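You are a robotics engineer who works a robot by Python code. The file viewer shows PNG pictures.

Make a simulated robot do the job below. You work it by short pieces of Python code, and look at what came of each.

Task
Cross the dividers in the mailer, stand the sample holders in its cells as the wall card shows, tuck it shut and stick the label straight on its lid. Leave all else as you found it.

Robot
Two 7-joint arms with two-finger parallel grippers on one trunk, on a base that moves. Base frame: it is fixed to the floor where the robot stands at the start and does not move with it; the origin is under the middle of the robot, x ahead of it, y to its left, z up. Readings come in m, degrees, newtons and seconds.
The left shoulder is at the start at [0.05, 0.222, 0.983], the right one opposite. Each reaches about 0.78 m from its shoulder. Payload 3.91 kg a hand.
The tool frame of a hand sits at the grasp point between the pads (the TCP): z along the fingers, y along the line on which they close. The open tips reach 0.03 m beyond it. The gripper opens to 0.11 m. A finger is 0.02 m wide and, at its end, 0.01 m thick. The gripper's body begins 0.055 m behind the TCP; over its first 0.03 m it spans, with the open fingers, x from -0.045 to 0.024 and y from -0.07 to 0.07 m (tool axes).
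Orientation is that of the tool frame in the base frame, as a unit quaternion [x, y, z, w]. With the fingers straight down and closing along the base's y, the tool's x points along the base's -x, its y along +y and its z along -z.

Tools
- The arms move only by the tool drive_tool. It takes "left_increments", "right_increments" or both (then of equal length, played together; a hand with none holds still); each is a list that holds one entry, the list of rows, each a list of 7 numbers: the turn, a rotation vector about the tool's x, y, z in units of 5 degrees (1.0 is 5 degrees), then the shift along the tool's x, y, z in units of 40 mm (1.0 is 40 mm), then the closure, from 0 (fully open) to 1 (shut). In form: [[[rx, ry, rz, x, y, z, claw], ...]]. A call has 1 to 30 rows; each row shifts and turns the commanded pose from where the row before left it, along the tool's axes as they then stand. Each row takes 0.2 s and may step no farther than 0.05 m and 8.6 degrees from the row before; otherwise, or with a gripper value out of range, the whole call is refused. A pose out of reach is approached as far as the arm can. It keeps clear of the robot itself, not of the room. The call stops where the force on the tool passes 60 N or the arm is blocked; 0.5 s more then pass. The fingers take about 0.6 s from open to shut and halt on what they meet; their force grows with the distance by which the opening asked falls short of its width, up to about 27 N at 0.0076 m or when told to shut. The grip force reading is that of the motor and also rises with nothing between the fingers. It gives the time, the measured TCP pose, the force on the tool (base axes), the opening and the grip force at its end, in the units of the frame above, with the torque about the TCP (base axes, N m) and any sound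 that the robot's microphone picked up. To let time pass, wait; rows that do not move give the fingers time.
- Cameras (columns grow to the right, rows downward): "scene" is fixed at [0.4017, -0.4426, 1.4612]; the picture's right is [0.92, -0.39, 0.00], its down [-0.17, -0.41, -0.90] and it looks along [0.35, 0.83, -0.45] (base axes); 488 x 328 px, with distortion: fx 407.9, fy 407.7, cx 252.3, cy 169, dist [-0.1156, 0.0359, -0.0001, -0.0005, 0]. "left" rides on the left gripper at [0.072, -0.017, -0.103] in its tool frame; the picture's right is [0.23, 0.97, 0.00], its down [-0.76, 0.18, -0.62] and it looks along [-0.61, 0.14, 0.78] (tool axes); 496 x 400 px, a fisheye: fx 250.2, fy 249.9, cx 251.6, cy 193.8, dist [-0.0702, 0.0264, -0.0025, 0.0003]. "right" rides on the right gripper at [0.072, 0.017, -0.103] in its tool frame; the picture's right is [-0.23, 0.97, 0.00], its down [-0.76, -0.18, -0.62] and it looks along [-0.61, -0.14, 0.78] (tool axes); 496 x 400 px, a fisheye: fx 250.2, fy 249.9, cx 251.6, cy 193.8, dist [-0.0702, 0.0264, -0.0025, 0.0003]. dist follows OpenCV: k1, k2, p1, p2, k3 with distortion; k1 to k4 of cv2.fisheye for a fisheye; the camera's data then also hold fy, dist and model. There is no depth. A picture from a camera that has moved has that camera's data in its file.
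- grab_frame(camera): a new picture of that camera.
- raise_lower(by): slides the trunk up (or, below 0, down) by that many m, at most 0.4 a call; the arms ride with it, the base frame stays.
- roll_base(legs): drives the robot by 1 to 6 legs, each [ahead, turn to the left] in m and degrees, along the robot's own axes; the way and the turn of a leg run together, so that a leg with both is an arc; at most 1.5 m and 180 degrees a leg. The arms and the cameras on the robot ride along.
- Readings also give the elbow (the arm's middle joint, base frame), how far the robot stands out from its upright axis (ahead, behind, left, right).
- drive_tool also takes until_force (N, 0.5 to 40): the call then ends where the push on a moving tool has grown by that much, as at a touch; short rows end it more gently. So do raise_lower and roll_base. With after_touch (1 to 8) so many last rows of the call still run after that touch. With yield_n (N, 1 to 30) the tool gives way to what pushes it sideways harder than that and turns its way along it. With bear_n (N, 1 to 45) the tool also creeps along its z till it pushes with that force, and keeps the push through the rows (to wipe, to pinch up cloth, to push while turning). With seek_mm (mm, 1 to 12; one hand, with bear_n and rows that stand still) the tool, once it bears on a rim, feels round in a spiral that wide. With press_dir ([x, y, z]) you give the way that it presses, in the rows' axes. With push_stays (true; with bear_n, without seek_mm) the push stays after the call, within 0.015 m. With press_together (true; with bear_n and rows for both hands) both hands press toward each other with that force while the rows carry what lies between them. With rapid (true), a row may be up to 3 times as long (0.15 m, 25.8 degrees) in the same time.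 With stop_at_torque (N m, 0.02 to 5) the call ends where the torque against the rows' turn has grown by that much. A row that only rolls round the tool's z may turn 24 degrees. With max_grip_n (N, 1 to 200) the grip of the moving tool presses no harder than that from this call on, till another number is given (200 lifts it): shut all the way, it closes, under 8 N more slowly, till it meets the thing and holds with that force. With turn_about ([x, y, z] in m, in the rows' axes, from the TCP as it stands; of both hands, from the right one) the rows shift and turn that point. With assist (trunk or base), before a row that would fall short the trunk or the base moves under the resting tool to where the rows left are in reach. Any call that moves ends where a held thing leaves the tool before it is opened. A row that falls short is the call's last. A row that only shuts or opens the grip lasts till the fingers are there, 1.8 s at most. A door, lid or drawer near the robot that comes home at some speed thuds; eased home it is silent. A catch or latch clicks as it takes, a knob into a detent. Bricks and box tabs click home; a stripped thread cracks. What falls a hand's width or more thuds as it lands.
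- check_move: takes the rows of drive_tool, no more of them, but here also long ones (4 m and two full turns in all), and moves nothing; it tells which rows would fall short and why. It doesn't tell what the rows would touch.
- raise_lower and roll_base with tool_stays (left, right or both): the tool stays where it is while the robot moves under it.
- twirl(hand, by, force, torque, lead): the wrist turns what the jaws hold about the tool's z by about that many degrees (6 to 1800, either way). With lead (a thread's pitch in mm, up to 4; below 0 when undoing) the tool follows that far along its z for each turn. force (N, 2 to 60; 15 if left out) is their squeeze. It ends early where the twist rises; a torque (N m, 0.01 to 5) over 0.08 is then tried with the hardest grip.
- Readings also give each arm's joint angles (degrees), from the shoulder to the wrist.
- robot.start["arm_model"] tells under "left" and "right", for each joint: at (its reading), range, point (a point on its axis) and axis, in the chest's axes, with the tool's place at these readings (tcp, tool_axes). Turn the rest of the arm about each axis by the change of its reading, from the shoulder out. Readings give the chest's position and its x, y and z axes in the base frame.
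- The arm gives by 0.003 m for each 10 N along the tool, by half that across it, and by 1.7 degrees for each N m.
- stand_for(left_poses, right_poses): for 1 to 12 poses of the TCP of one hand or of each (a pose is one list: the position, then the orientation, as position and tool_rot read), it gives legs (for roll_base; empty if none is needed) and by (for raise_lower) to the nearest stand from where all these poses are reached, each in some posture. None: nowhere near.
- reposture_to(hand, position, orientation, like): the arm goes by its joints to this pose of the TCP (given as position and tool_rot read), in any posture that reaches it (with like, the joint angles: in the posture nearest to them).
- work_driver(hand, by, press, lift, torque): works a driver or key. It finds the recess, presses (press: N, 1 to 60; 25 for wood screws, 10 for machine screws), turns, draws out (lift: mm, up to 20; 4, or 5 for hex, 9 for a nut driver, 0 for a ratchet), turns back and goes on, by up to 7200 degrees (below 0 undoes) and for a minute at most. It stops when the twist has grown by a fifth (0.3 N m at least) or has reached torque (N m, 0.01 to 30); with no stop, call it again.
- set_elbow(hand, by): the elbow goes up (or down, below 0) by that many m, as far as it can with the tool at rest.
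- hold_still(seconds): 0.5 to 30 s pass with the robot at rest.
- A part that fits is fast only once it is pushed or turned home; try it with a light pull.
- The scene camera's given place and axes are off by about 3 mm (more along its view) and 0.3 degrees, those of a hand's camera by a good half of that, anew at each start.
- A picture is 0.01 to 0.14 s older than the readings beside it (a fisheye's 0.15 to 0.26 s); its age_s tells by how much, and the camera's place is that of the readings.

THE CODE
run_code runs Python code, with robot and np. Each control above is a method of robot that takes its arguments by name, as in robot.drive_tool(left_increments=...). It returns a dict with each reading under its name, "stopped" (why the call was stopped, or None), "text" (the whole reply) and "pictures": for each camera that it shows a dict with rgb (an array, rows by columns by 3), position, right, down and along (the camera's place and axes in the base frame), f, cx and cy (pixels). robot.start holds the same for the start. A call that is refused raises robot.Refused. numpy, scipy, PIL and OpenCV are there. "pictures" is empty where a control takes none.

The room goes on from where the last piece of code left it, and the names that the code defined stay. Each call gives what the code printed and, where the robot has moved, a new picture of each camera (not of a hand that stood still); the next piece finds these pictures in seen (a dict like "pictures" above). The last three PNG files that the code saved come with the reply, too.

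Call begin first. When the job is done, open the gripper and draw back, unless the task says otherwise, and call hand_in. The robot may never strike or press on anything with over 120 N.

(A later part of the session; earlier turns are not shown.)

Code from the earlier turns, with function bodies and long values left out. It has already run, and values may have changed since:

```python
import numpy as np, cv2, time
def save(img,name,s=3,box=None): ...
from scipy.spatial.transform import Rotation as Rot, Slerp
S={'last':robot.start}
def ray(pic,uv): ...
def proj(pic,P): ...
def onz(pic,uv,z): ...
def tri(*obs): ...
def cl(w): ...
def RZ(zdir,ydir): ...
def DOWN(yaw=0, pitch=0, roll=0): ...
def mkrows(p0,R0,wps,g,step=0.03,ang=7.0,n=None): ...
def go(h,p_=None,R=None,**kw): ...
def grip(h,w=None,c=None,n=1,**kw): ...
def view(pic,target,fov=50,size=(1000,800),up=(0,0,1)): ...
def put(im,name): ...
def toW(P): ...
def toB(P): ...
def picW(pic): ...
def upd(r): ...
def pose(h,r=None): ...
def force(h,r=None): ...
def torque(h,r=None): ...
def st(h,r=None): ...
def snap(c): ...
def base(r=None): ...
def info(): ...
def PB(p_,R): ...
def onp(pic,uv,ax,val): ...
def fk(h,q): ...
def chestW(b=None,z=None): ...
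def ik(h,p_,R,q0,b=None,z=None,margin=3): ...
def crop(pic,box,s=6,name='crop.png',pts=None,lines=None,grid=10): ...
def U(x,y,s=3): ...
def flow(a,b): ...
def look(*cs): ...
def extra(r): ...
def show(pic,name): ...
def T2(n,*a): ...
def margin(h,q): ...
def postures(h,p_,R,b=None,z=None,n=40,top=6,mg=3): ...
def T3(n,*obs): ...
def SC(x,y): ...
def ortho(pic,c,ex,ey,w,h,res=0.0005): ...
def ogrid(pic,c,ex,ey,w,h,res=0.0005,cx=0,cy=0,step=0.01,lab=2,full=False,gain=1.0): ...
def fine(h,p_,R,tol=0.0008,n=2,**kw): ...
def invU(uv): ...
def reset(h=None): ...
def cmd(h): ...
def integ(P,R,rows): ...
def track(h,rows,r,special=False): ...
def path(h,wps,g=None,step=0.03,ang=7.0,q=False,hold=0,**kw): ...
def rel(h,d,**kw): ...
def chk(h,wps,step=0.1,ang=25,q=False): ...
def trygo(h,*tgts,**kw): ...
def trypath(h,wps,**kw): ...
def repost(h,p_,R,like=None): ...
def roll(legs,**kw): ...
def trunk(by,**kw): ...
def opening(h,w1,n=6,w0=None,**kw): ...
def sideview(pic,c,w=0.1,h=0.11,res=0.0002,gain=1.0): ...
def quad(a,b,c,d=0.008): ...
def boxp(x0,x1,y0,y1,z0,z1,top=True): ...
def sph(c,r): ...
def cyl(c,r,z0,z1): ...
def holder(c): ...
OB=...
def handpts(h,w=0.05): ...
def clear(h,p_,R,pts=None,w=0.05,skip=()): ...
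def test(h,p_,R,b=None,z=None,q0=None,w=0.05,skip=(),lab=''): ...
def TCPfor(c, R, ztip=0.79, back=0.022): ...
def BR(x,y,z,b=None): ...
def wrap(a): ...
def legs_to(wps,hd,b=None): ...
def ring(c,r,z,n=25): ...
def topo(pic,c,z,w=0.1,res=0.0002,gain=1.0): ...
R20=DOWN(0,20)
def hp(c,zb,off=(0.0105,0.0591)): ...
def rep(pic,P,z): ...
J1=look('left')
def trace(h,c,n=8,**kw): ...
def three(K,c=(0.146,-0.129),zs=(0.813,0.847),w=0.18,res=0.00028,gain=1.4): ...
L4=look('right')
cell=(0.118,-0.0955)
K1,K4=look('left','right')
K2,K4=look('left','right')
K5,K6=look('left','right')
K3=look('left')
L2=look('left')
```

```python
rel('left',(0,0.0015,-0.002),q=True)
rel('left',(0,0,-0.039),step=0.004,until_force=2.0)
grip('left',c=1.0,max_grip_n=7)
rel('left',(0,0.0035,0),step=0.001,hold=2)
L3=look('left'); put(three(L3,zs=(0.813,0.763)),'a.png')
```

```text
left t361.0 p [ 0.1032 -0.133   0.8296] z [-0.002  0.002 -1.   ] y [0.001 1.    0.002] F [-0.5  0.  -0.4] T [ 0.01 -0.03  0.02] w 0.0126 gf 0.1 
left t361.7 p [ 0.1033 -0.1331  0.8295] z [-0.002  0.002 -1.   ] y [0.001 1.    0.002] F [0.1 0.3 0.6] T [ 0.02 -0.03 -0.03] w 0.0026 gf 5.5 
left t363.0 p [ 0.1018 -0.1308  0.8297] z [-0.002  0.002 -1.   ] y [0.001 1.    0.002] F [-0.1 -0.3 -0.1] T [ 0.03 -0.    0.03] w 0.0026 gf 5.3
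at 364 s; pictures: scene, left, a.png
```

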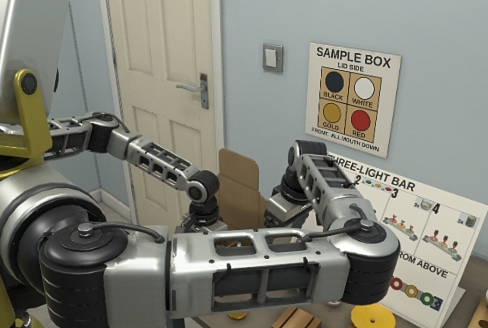

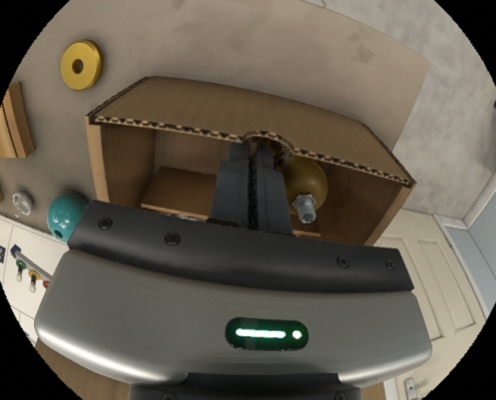

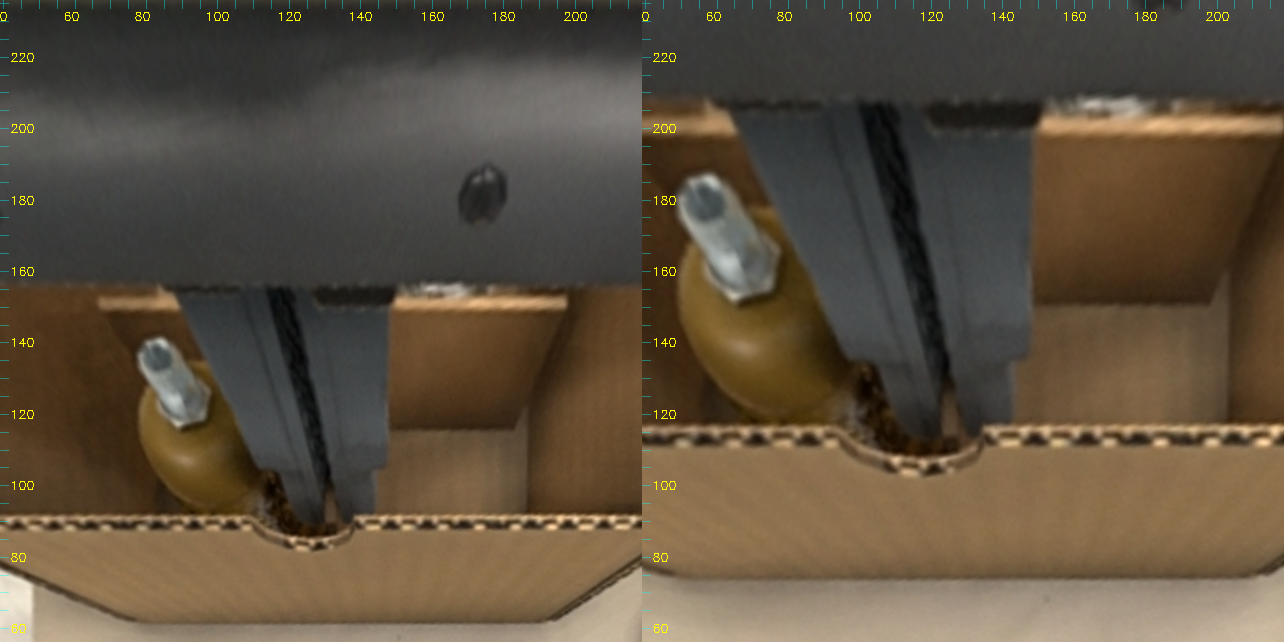

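```python
rel('left',(0,0.002,0),step=0.001,hold=2)
opening('left',0.009,n=1)
rel('left',(0,0,0.07),step=0.008,hold=1)
go('left',(0.135,-0.113,0.92),DOWN(0,0)); grip('left',w=0.11)
K3=look('left'); put(three(K3,zs=(0.813,0.763)),'a.png')
```

```text
left t364.4 p [ 0.1026 -0.1267  0.8287] z [-0.002  0.002 -1.   ] y [0.001 1.    0.002] F [ 0.9 -0.2  0. ] T [ 0.02 -0.02  0.02] w 0.0026 gf 5.3 
left t365.0 p [ 0.1022 -0.1277  0.8295] z [-0.002  0.002 -1.   ] y [0.001 1.    0.002] F [-0.7  0.4 -0.7] T [0.01 0.02 0.02] w 0.0091 gf 0.0 
left t367.2 p [ 0.1026 -0.1264  0.9   ] z [-0.002  0.002 -1.   ] y [0.001 1.    0.002] F [ 0.4  0.7 -0.1] T [ 0.03 -0.   -0.01] w 0.0091 gf 0.1 
left t368.0 p [ 0.1355 -0.1138  0.9205] z [-0.004  0.003 -1.   ] y [0.001 1.    0.003] F [-0.3 -0.1  0.6] T [ 0.02 -0.03  0.  ] w 0.0091 gf 0.1 
left t369.0 p [ 0.1354 -0.1139  0.9206] z [-0.002  0.002 -1.   ] y [0.001 1.    0.002] F [-0.5  0.1  0.8] T [-0.01 -0.01  0.  ] w 0.1101 gf 0.0
at 370 s; pictures: scene, left, a.png
```

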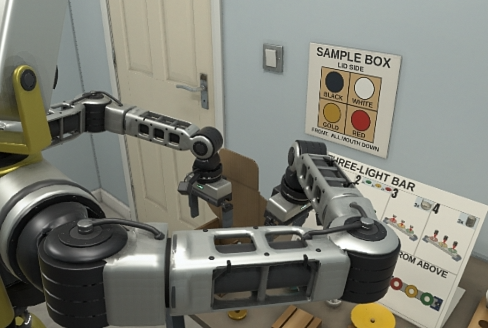

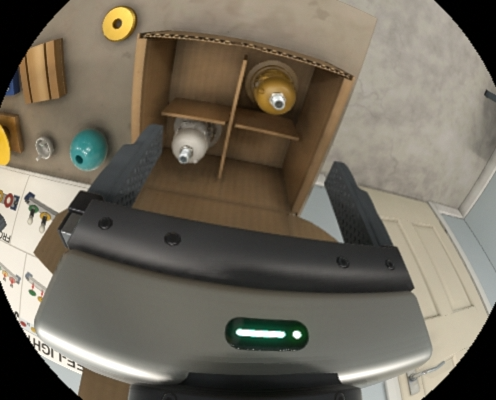

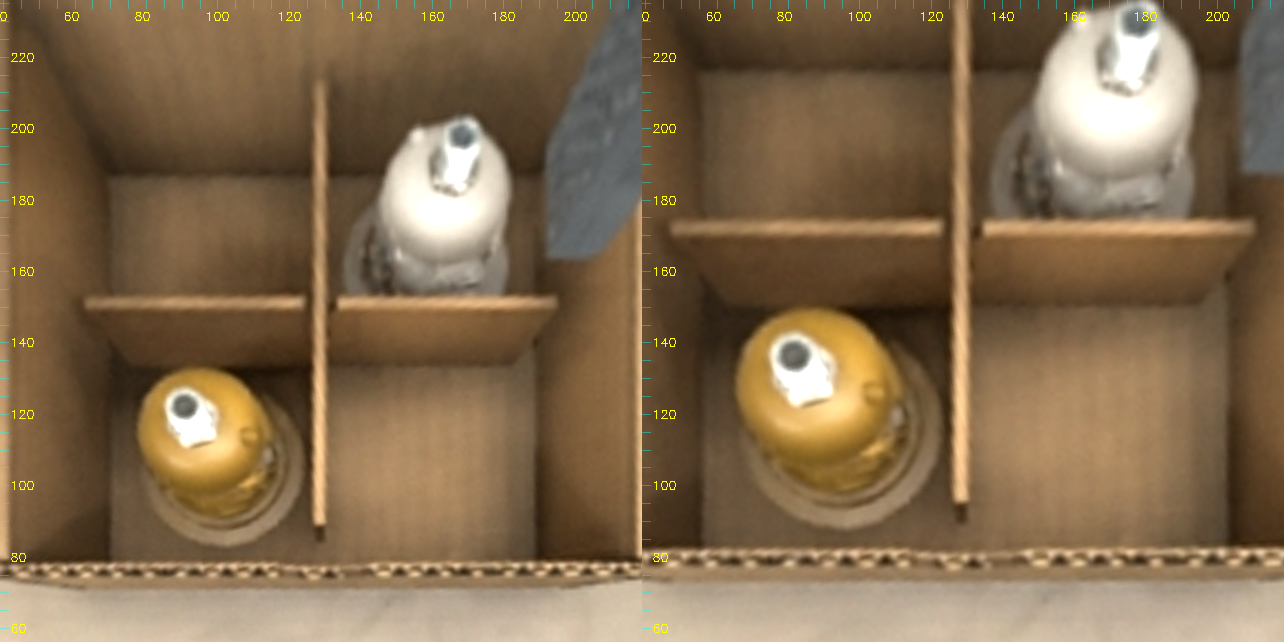

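```python
print('strut',onz(J1,[U(865,677),U(1160,810)],0.763),'foot',onz(J1,U(741,758),0.763))
OB['strut']=np.vstack([quad((0.33,-0.575,0.76),(0.485,-0.575,0.76),(0.33,-0.575,0.8)),quad((0.485,-0.575,0.76),(0.485,-0.3,0.76),(0.42,-0.575,0.96))])
cR=np.array([0.575,-0.579]); cK=np.array([0.587,-0.727])
def armpts(s,wr):
    s=np.array(s); d=np.linalg.norm(wr-s); pts=np.zeros((7,3)); pts[1]=s; pts[3]=s+(wr-s)*0.5; pts[4]=s+(wr-s)*0.67; pts[5]=wr; return pts,d
def search(h,c,skip,sx,sys_,yaws,pitches,szs=(1.0,1.1,1.2),zt=0.79,top=6):
    out=[]
    for yw in yaws:
        for pt in pitches:
            R=DOWN(yw,pt); P=TCPfor(c,R,zt); wr=P-R.apply([0,0,0.19])
            for sy in sys_:
                for sz in szs:
                    pts,d=armpts((sx,sy,sz),wr)
                    if d<0.57: cc=clear(h,P,R,pts,0.055,skip); out.append((cc[0][0],yw,pt,sy,sz,round(d,3),cc))
    out.sort(key=lambda t:-t[0])
    for o in out[:top]: print('  ',o)
t0=time.time()
for sx in (-0.06,-0.02):
    print('red',sx); search('right',cR,('red','table','black'),sx,(-0.75,-0.82,-0.9),(20,35,50,65),(30,40,50,60))
    print('black',sx); search('right',cK,('black','table'),sx,(-0.68,-0.75,-0.82),(-15,0,15,30),(20,30,40,50))
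print(time.time()-t0)
```

```text
strut [[ 0.4797 -0.3052  0.763 ]
 [ 0.3263 -0.3089  0.763 ]] foot [ 0.4903 -0.2224  0.763 ]
red -0.06
   (13, 35, 50, -0.9, 1.0, np.float64(0.555), [(13, 'card'), (14, 'strut'), (15, 'bulb')])
   (11, 35, 60, -0.75, 1.0, np.float64(0.498), [(11, 'strut'), (15, 'card'), (15, 'wood')])
   (11, 35, 60, -0.75, 1.1, np.float64(0.527), [(11, 'strut'), (15, 'card'), (15, 'wood')])
   (11, 35, 60, -0.82, 1.0, np.float64(0.512), [(11, 'strut'), (15, 'wood'), (19, 'bulb')])
   (11, 35, 60, -0.82, 1.1, np.float64(0.54), [(11, 'strut'), (15, 'wood'), (19, 'bulb')])
   (11, 35, 60, -0.9, 1.0, np.float64(0.539), [(11, 'strut'), (15, 'wood'), (19, 'bulb')])
black -0.06
   (20, -15, 30, -0.68, 1.0, np.float64(0.545), [(20, 'bulb'), (22, 'card'), (35, 'disp')])
   (20, -15, 30, -0.68, 1.1, np.float64(0.558), [(20, 'bulb'), (23, 'card'), (35, 'disp')])
   (20, -15, 30, -0.75, 1.0, np.float64(0.547), [(20, 'bulb'), (30, 'card'), (35, 'disp')])
   (20, -15, 30, -0.75, 1.1, np.float64(0.56), [(20, 'bulb'), (30, 'card'), (35, 'disp')])
   (20, -15, 30, -0.82, 1.0, np.float64(0.558), [(20, 'bulb'), (35, 'disp'), (37, 'card')])
   (18, 30, 30, -0.68, 1.0, np.float64(0.564), [(18, 'disp'), (29, 'wall'), (38, 'label')])
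red -0.02
   (25, 65, 30, -0.82, 1.0, np.float64(0.569), [(25, 'card'), (26, 'wall'), (29, 'bulb')])
   (13, 35, 50, -0.9, 1.0, np.float64(0.519), [(13, 'card'), (14, 'strut'), (15, 'bulb')])
   (13, 35, 50, -0.9, 1.1, np.float64(0.541), [(13, 'card'), (14, 'strut'), (15, 'bulb')])
   (13, 65, 30, -0.75, 1.0, np.float64(0.556), [(13, 'card'), (26, 'wall'), (29, 'bulb')])
   (12, 65, 30, -0.75, 1.1, np.float64(0.568), [(12, 'card'), (26, 'wall'), (29, 'bulb')])
   (11, 35, 60, -0.75, 1.0, np.float64(0.46), [(11, 'strut'), (15, 'card'), (15, 'wood')])
black -0.02
   (35, -15, 20, -0.75, 1.0, np.float64(0.539), [(35, 'disp'), (37, 'wall'), (39, 'card')])
   (35, -15, 20, -0.75, 1.1, np.float64(0.548), [(35, 'disp'), (37, 'wall'), (39, 'card')])
   (35, -15, 20, -0.82, 1.0, np.float64(0.548), [(35, 'disp'), (37, 'wall'), (40, 'bulb')])
   (35, -15, 20, -0.82, 1.1, np.float64(0.558), [(35, 'disp'), (37, 'wall'), (40, 'bulb')])
   (31, 0, 20, -0.68, 1.0, np.float64(0.537), [(31, 'bulb'), (31, 'disp'), (43, 'card')])
   (31, 0, 20, -0.68, 1.1, np.float64(0.546), [(31, 'bulb'), (31, 'disp'), (43, 'wall')])
7.1291186809539795
at 370 s; pictures: none, as the robot has not moved
```

```python
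trypath('left',[((0.08,-0.1,1.02),DOWN(0,10)),(BR(0.34,0.2,1.16),DOWN(0,15))])
trypath('right',[((0.06,-0.38,1.05),DOWN(40,10)),(BR(0.34,-0.2,1.16),DOWN(0,15))])
roll(legs_to([(-0.37,-0.7)],0))
trunk(-0.13)
b=base()
trygo('right',(BR(0.25,-0.42,1.0),DOWN(100,20)))
M1=look('right'); show(M1,'a.png'); info()
```

```text
left t372.2 p [ 0.01   -0.0045  1.159 ] z [ 0.257 -0.002 -0.966] y [ 0.005  1.    -0.001] F [-0.2  0.5 -0.6] T [0.01 0.01 0.02] w 0.1101 gf 0.0 
right t375.4 p [ 0.0072 -0.4017  1.1617] z [ 0.262  0.001 -0.965] y [0.007 1.    0.003] F [ 0.7 -0.1 -0.1] T [-0.   -0.03 -0.01] w 0.09 gf 0.0 
base [-0.3643 -0.7078 -1.7   ]
chest z 1.0542
right t391.7 p [-0.1281 -1.1365  1.0006] z [-0.064  0.34  -0.938] y [-0.985 -0.171  0.005] F [-0.8  0.   0.3] T [ 0.02  0.02 -0.02] w 0.09 gf 0.0 
base [-0.3643 -0.7078 -1.7   ] chest z 1.0508 out [0.368, 0.293, 0.525, 0.572] trunk [-0.296, 0.186]
left t392.2 p [-0.0221 -0.5113  1.0293] z [ 0.257 -0.001 -0.966] y [0.011 1.    0.002] F [ 0.4  0.2 -0.7] T [ 0.    0.03 -0.01] w 0.1101 gf 0.1 
    joints [116.5, 58.0, -81.5, 128.4, 106.3, -100.6, 73.3] elbow [-0.1499 -0.2439  1.1283]
right t392.2 p [-0.128  -1.136   1.0007] z [-0.065  0.337 -0.939] y [-0.986 -0.167  0.008] F [ 0.1 -0.3  0. ] T [-0.01 -0.01 -0.01] w 0.09 gf 0.1 
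    joints [99.0, 101.4, -71.7, 110.4, 120.6, -114.8, -80.9] elbow [-0.3737 -1.2224  1.0508]
at 392 s; pictures: scene, right, left, a.png
```

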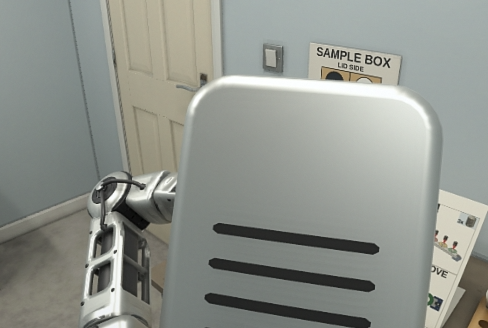

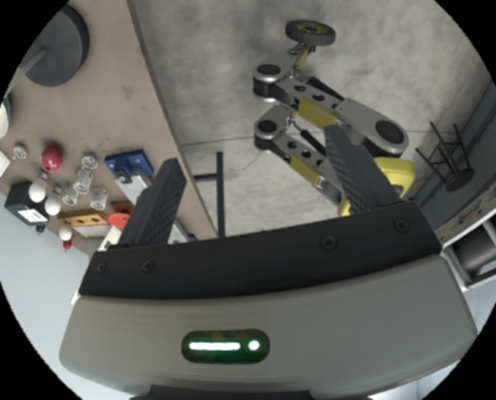

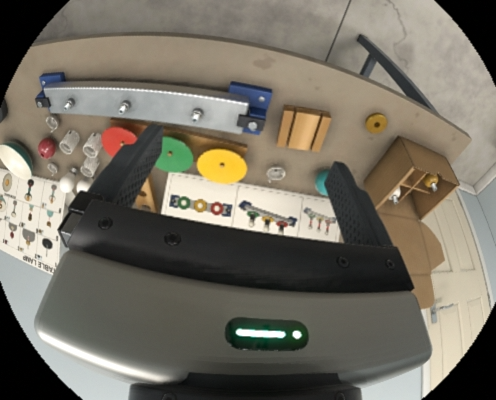

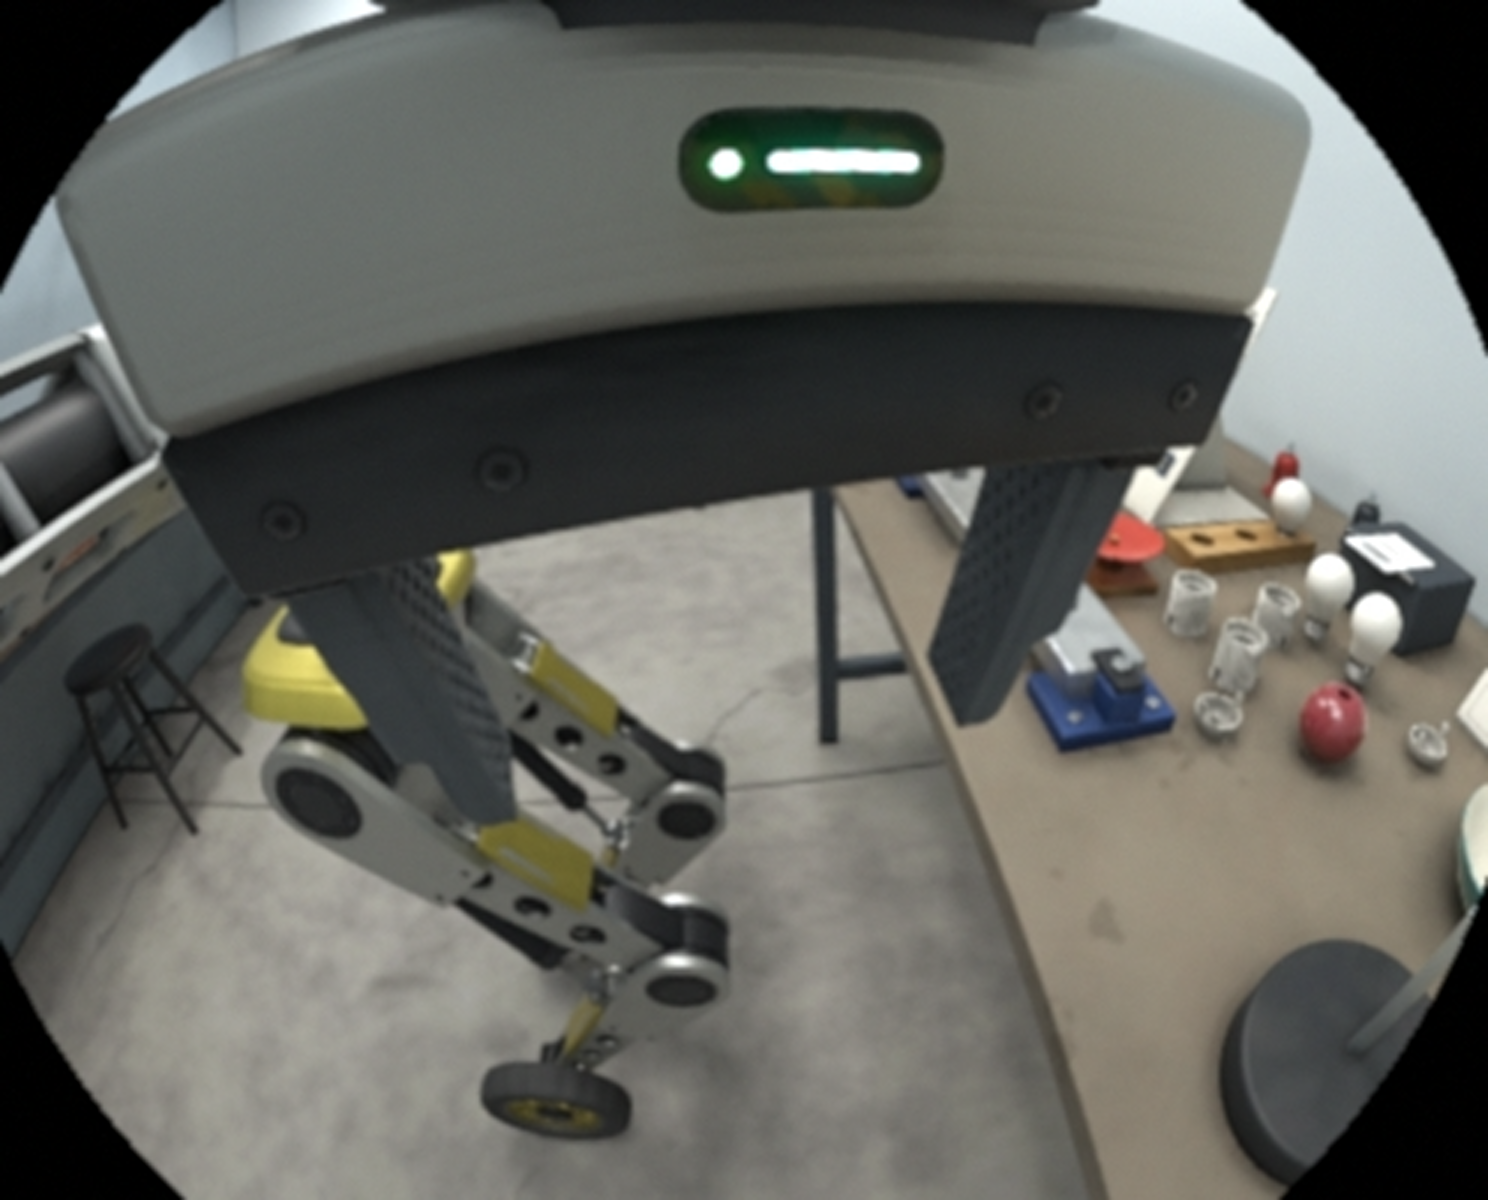

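```python
b=base()
print('pelvis back',onp(M1,U(244,690),1,b[1]-0.15),'pelvis front',onp(M1,U(472,560),1,b[1]+0.12),'knee',onp(M1,U(728,975),1,b[1]-0.13),'hip',onp(M1,U(318,800),1,b[1]-0.18),'wheel',onp(M1,U(556,1108),2,0.09))
print('lamp',onz(M1,U(1355,1048),0.785))
trygo('right',(BR(0.2,-0.42,1.05),DOWN(100,35)))
for s in (0.08,0.06,0.04):
    r=roll([[s,0]])
    if r['stopped']: break
M2=look('right'); show(M2,'a.png'); info()
```

```text
pelvis back [-0.4998 -0.8578  0.8128] pelvis front [-0.3841 -0.5878  0.7659] knee [-0.1677 -0.8378  0.3899] hip [-0.4542 -0.8878  0.7269] wheel [-0.4333 -0.8851  0.09  ]
lamp [ 0.1351 -1.1951  0.785 ]
right t393.3 p [-0.1789 -1.1334  1.0511] z [-0.096  0.564 -0.82 ] y [-0.985 -0.171 -0.002] F [ 1.  -0.4 -1. ] T [0.   0.   0.01] w 0.09 gf 0.1 
base [-0.2869 -0.7022 -1.8   ]
base [-0.2345 -0.7087 -1.5   ]
base [-0.1928 -0.7077 -1.5   ]
base [-0.1927 -0.7077 -1.5   ] chest z 1.0543 out [0.368, 0.293, 0.526, 0.585] trunk [-0.296, 0.187]
left t397.4 p [ 0.1564 -0.5165  1.0298] z [ 0.257 -0.001 -0.966] y [0.011 1.    0.002] F [ 1.  -0.3  0. ] T [-0.    0.02 -0.04] w 0.1101 gf 0.1 
    joints [115.7, 58.2, -81.3, 128.9, 105.7, -100.5, 73.5] elbow [ 0.0316 -0.2506  1.1326]
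right t397.4 p [ 0.0016 -1.1399  1.0483] z [-0.094  0.564 -0.821] y [-0.986 -0.168 -0.002] F [-1.   0.8  0. ] T [0.01 0.04 0.02] w 0.09 gf 0.2 
    joints [74.5, 112.4, -50.6, 106.0, 141.3, -115.3, -87.4] elbow [-0.2419 -1.2073  1.091 ]
at 397 s; pictures: scene, right, left, a.png
```

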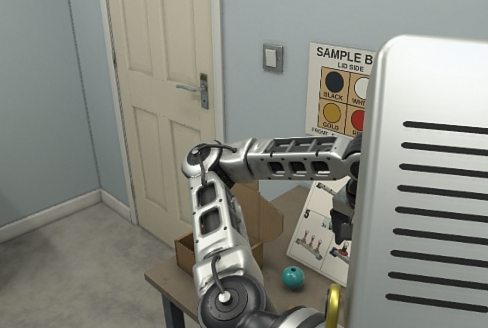

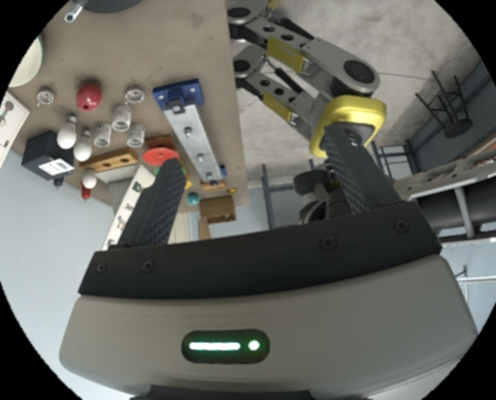

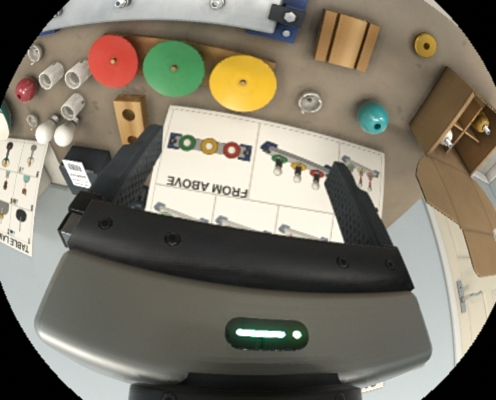

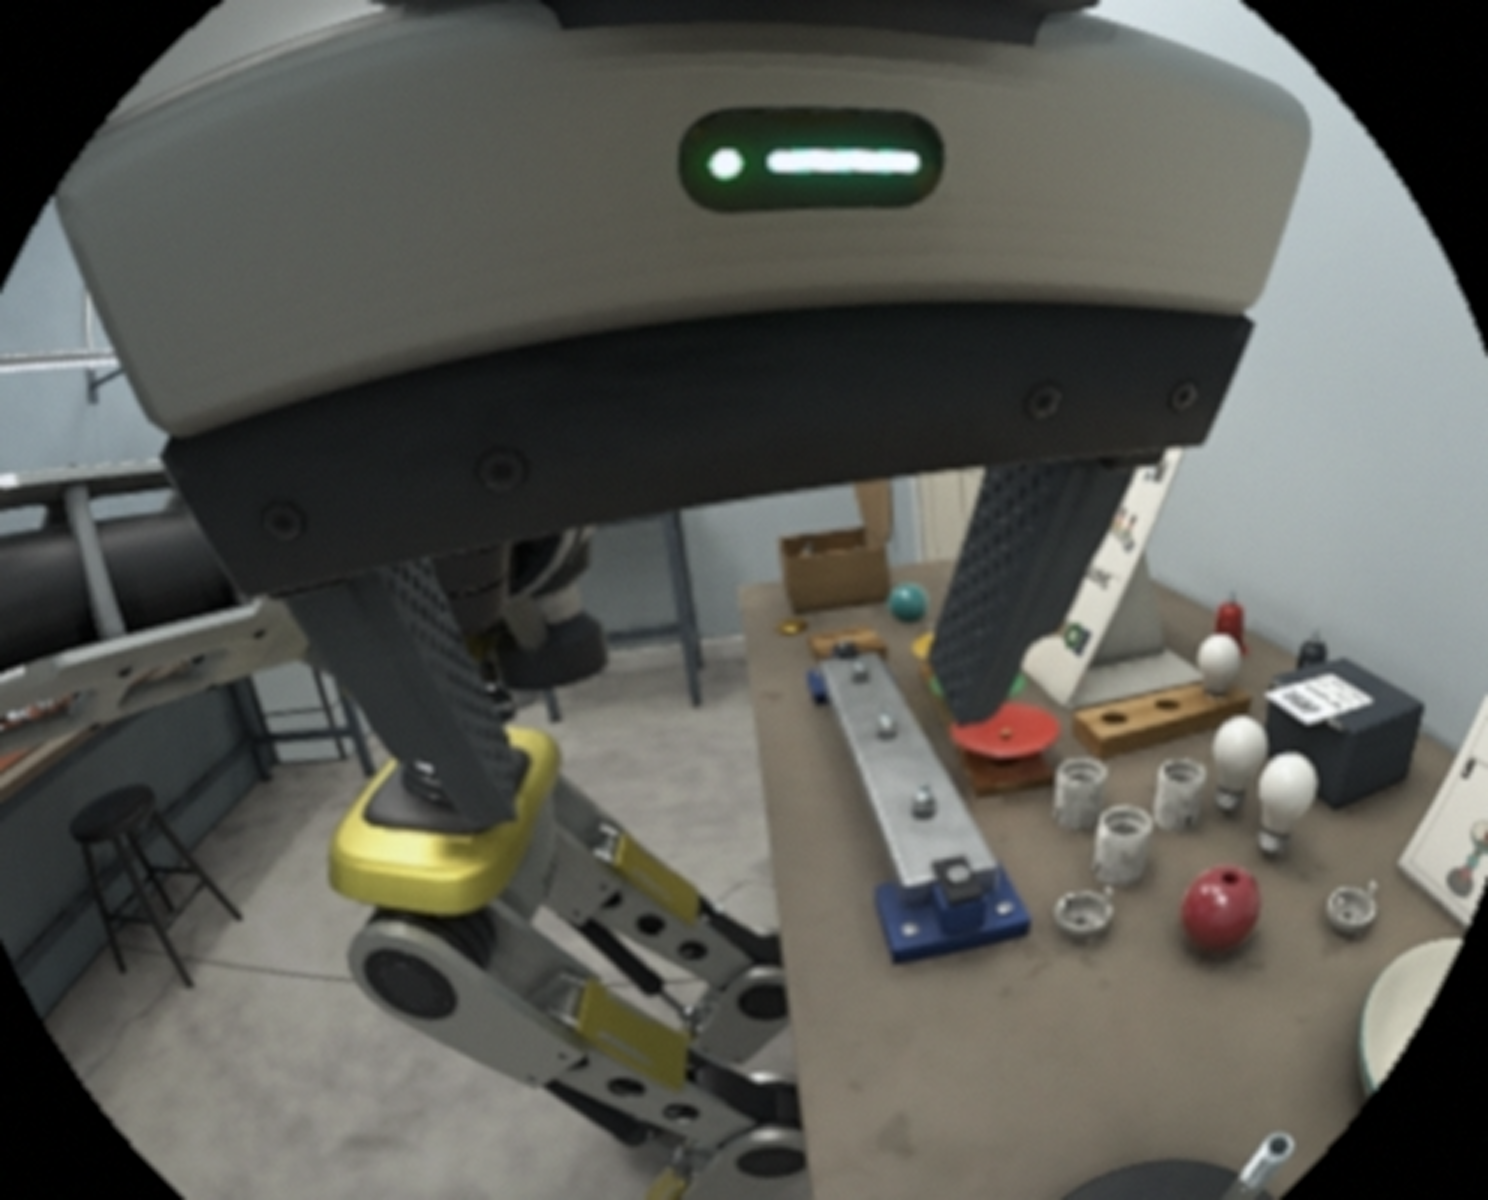

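```python
OB['lamp']=np.vstack([cyl((0.135,-1.195),0.06,0.76,0.79),cyl((0.135,-1.195),0.006,0.79,0.96),cyl((0.34,-1.17),0.08,0.76,0.82)])
trypath('right',[(BR(0.3,-0.3,1.05),DOWN(40,20)),(BR(0.34,-0.2,1.04),DOWN(0,20))])
roll([[-0.13,0]]); b=base()
L=legs_to([(-0.135,-0.635)],None); print(L)
roll([L[0],[L[1][0]-0.05,0]])
r=roll([[0.05,0]]); info()
```

```text
right t400.8 p [ 0.1426 -0.9154  1.0411] z [ 0.34  -0.001 -0.94 ] y [ 0.001  1.    -0.001] F [-0.6 -1.1  0.6] T [ 0.03  0.01 -0.02] w 0.09 gf 0.0 
base [-0.3197 -0.7004 -1.4   ]
[[0, np.float64(20.89406319167884)], [np.float64(0.19590485491179732), 0]]
base [-0.1804 -0.6558 19.6   ]
   >> stopped in leg 1: the robot was blocked (the scanner: something stands in the base's way); the commanded pose is now the measured one
base [-0.1525 -0.6447 19.9   ]
base [-0.1525 -0.6447 19.9   ] chest z 1.054 out [0.368, 0.293, 0.526, 0.523] trunk [-0.297, 0.186]
left t407.8 p [ 0.1008 -0.3413  1.0306] z [ 0.241  0.093 -0.966] y [-0.353  0.936  0.002] F [ 0.2 -0.1  0.4] T [-0.03  0.03 -0.01] w 0.1101 gf 0.1 STOP:stopped in leg 1: the robot was blocked (the scanner: something stands in the base's way); the commanded pose is now the measured one
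    joints [115.5, 58.3, -81.1, 129.0, 105.7, -100.5, 73.5] elbow [-0.1141 -0.1393  1.1324]
right t407.8 p [ 0.2303 -0.7196  1.0414] z [ 0.32   0.127 -0.939] y [-0.364  0.931  0.002] F [-0.4  0.3 -1. ] T [ 0.    0.01 -0.03] w 0.09 gf 0.2 STOP:stopped in leg 1: the robot was blocked (the scanner: something stands in the base's way); the commanded pose is now the measured one
    joints [98.0, 54.7, -57.7, 131.8, 100.2, -110.6, 75.5] elbow [ 0.2187 -0.9972  1.0906]
at 408 s; pictures: scene, right, left
```

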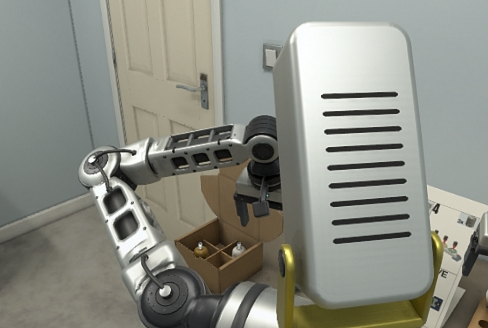

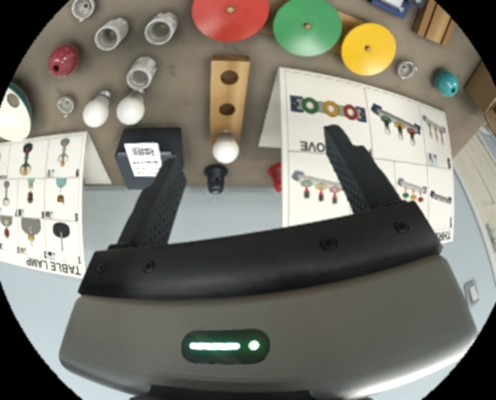

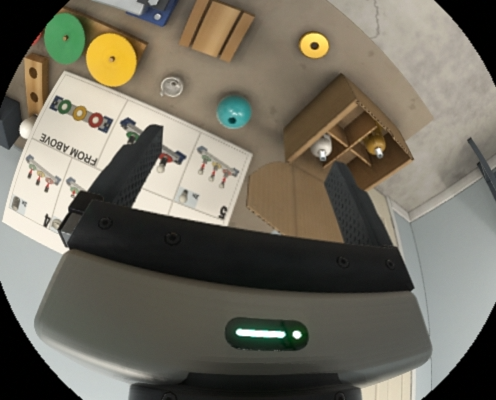

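```python
qr=S['last']['right_joint angles']
for yw,pt in ((-15,20),(-15,25),(0,20),(0,25),(-25,25)):
    R=DOWN(yw,pt); test('right',TCPfor(cK,R,0.796),R,q0=qr,w=0.055,skip=('black','table'),lab='black %d %d'%(yw,pt))
for yw,pt in ((65,30),(60,35),(70,35),(55,40),(65,40),(75,40),(45,45),(65,50)):
    R=DOWN(yw,pt); test('right',TCPfor(cR,R,0.796),R,q0=qr,w=0.055,skip=('black','red','table'),lab='red %d %d'%(yw,pt))
```

```text
black -15 20 right [ 0.58  -0.725  0.825] err 0.000 0 q [ 80.  25. -74.  40.  60. -77.  50.] m38 el [ 0.26 -0.85  1.01] [(35, 'disp'), (37, 'wall'), (45, 'bulb')]
black -15 25 right [ 0.578 -0.725  0.824] err 0.000 0 q [ 78.  28. -75.  49.  56. -75.  56.] m40 el [ 0.26 -0.87  1.  ] [(35, 'bulb'), (35, 'disp'), (37, 'wall')]
black 0 20 right [ 0.579 -0.727  0.825] err 0.000 0 q [ 78.  29. -73.  44.  63. -74.  35.] m41 el [ 0.26 -0.87  1.01] [(31, 'disp'), (37, 'bulb'), (42, 'wall')]
black 0 25 right [ 0.578 -0.727  0.824] err 0.000 0 q [ 77.  33. -73.  53.  59. -71.  41.] m44 el [ 0.26 -0.89  1.  ] [(24, 'bulb'), (30, 'disp'), (46, 'wall')]
black -25 25 right [ 0.579 -0.723  0.824] err 0.000 0 q [ 79.  25. -76.  43.  54. -78.  65.] m37 el [ 0.26 -0.85  1.01] [(32, 'wall'), (36, 'disp'), (43, 'card')]
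red 65 30 right [ 0.57  -0.589  0.823] err 0.000 0 q [ 82.   7. -64.   8.  87. -65. -51.] m6 el [ 0.25 -0.76  1.02] [(26, 'wall'), (31, 'card'), (34, 'bulb')]
red 60 35 right [ 0.569 -0.59   0.822] err 0.000 0 q [ 75.  19. -66.  35.  85. -59. -33.] m33 el [ 0.26 -0.82  0.99] [(17, 'bulb'), (31, 'wall'), (46, 'strut')]
red 70 35 right [ 0.571 -0.591  0.822] err 0.000 0 q [ 80.  10. -62.  12.  92. -64. -58.] m10 el [ 0.26 -0.77  1.01] [(25, 'wall'), (30, 'bulb'), (47, 'strut')]
red 55 40 right [ 0.567 -0.591  0.821] err 0.000 0 q [ 72.  25. -67.  46.  82. -52. -22.] m44 el [ 0.26 -0.85  0.98] [(2, 'bulb'), (32, 'wall'), (42, 'strut')]
red 65 40 right [ 0.569 -0.592  0.821] err 0.000 0 q [ 74.  21. -64.  35.  91. -57. -43.] m33 el [ 0.26 -0.83  0.98] [(12, 'bulb'), (31, 'wall'), (45, 'strut')]
red 75 40 right [ 0.571 -0.593  0.821] err 0.003 0 q [ 79.  11. -60.  11.  98. -65. -68.] m9 el [ 0.26 -0.78  1.01] [(24, 'wall'), (32, 'bulb'), (48, 'strut')]
red 45 45 right [ 0.564 -0.59   0.82 ] err 0.000 0 q [ 70.  30. -71.  58.  70. -43.   1.] m53 el [ 0.25 -0.88  0.97] [(-2, 'bulb'), (29, 'strut'), (33, 'card')]
red 65 50 right [ 0.568 -0.594  0.818] err 0.000 0 q [ 68.  26. -62.  43.  98. -48. -47.] m41 el [ 0.25 -0.86  0.96] [(-1, 'bulb'), (28, 'wood'), (31, 'wall')]
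at 408 s; pictures: none, as the robot has not moved
```

```python
def pathclear(h,wps,w=0.06,skip=('table',),n=5,held=None):
    p0,R0=cmd(h); q=np.array(S['last'][h+'_joint angles'],float); worst=[]
    for wp in wps:
        p1=np.array(wp[0],float); R1=wp[1]; seg=[]
        for t in np.linspace(0,1,n+1)[1:]:
            P=p0+t*(p1-p0); R=R0*Rot.from_rotvec((R0.inv()*R1).as_rotvec()*t)
            q,e,a,pts=ik(h,P,R,q); seg.append((clear(h,P,R,pts,w,skip)[0],round(e,3)))
        print('  seg',np.round(p1,3),'min',min(s[0] for s in seg),'err',max(s[1] for s in seg),'q',q.round(0)); p0,R0=p1,R1
Rk=DOWN(-15,20); Pk=TCPfor(cK,Rk,0.796)
wps=[((0.36,-0.78,1.0),DOWN(0,20)),((0.52,-0.77,0.94),Rk),(Pk+[-0.008,0,0.07],Rk)]
pathclear('right',wps+[(Pk,Rk)],skip=('table','black')); chk('right',wps+[(Pk,Rk)])
```

```text
seg [ 0.36 -0.78  1.  ] min (103, 'card') err 0.0 q [  90.   62.  -65.  114.   81. -106.   67.]
  seg [ 0.52 -0.77  0.94] min (61, 'card') err 0.0 q [ 87.  43. -72.  71.  65. -94.  58.]
  seg [ 0.572 -0.725  0.895] min (31, 'card') err 0.0 q [ 86.  28. -74.  46.  62. -85.  51.]
  seg [ 0.58  -0.725  0.825] min (33, 'disp') err 0.0 q [ 80.  25. -75.  40.  61. -76.  50.]
every row is in reach
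at 408 s; pictures: scene
```

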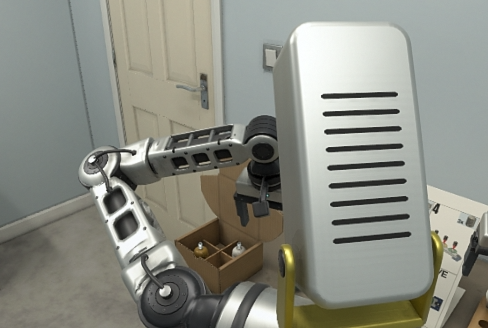

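```python
path('right',wps[:1],g=cl(0.062))
N0=look('right')
path('right',wps[1:2],step=0.02,until_force=5); print(toW(S['last']['right_elbow']))
N1=look('right'); show(N1,'c.png')
path('right',wps[2:],step=0.02,until_force=5); info()
N2=look('right'); show(N2,'a.png')
put(np.hstack([topo(N2,cK,0.7625,gain=1.6),topo(N2,cK,0.831,gain=1.6)]),'b.png')
```

```text
right t409.3 p [ 0.3593 -0.78    1.0017] z [ 0.339 -0.004 -0.941] y [-0.001  1.    -0.005] F [-0.7  0.5  0.1] T [-0.05  0.02 -0.01] w 0.0691 gf 0.1 
right t417.2 p [ 0.5194 -0.7706  0.9395] z [ 0.327 -0.087 -0.941] y [ 0.256  0.967 -0.   ] F [-0.9 -0.8  0.5] T [ 0.   -0.02  0.01] w 0.0619 gf 0.2 
[ 0.2502 -0.9463  1.0596]
right t421.4 p [ 0.5733 -0.7261  0.8929] z [ 0.327 -0.087 -0.941] y [ 0.256  0.967 -0.   ] F [0.5 0.3 0.2] T [-0.01  0.    0.01] w 0.0619 gf 0.0 
base [-0.1525 -0.6447 19.9   ] chest z 1.0576 out [0.695, 0.293, 0.527, 0.405] trunk [-0.297, 0.186]
left t421.4 p [ 0.1009 -0.3412  1.0305] z [ 0.241  0.093 -0.966] y [-0.353  0.936  0.002] F [ 0.3 -1.2  0.6] T [-0.03  0.    0.02] w 0.1101 gf 0.1 
    joints [115.2, 58.4, -81.3, 129.3, 105.3, -100.3, 73.6] elbow [-0.1143 -0.1388  1.1337]
right t421.4 p [ 0.5733 -0.7261  0.8929] z [ 0.327 -0.087 -0.941] y [ 0.256  0.967 -0.   ] F [0.5 0.3 0.2] T [-0.01  0.    0.01] w 0.0619 gf 0.0 
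    joints [87.2, 27.7, -78.2, 44.7, 65.4, -83.0, 50.9] elbow [ 0.2659 -0.8637  1.049 ]
at 422 s; pictures: scene, right, c.png, a.png, b.png
```

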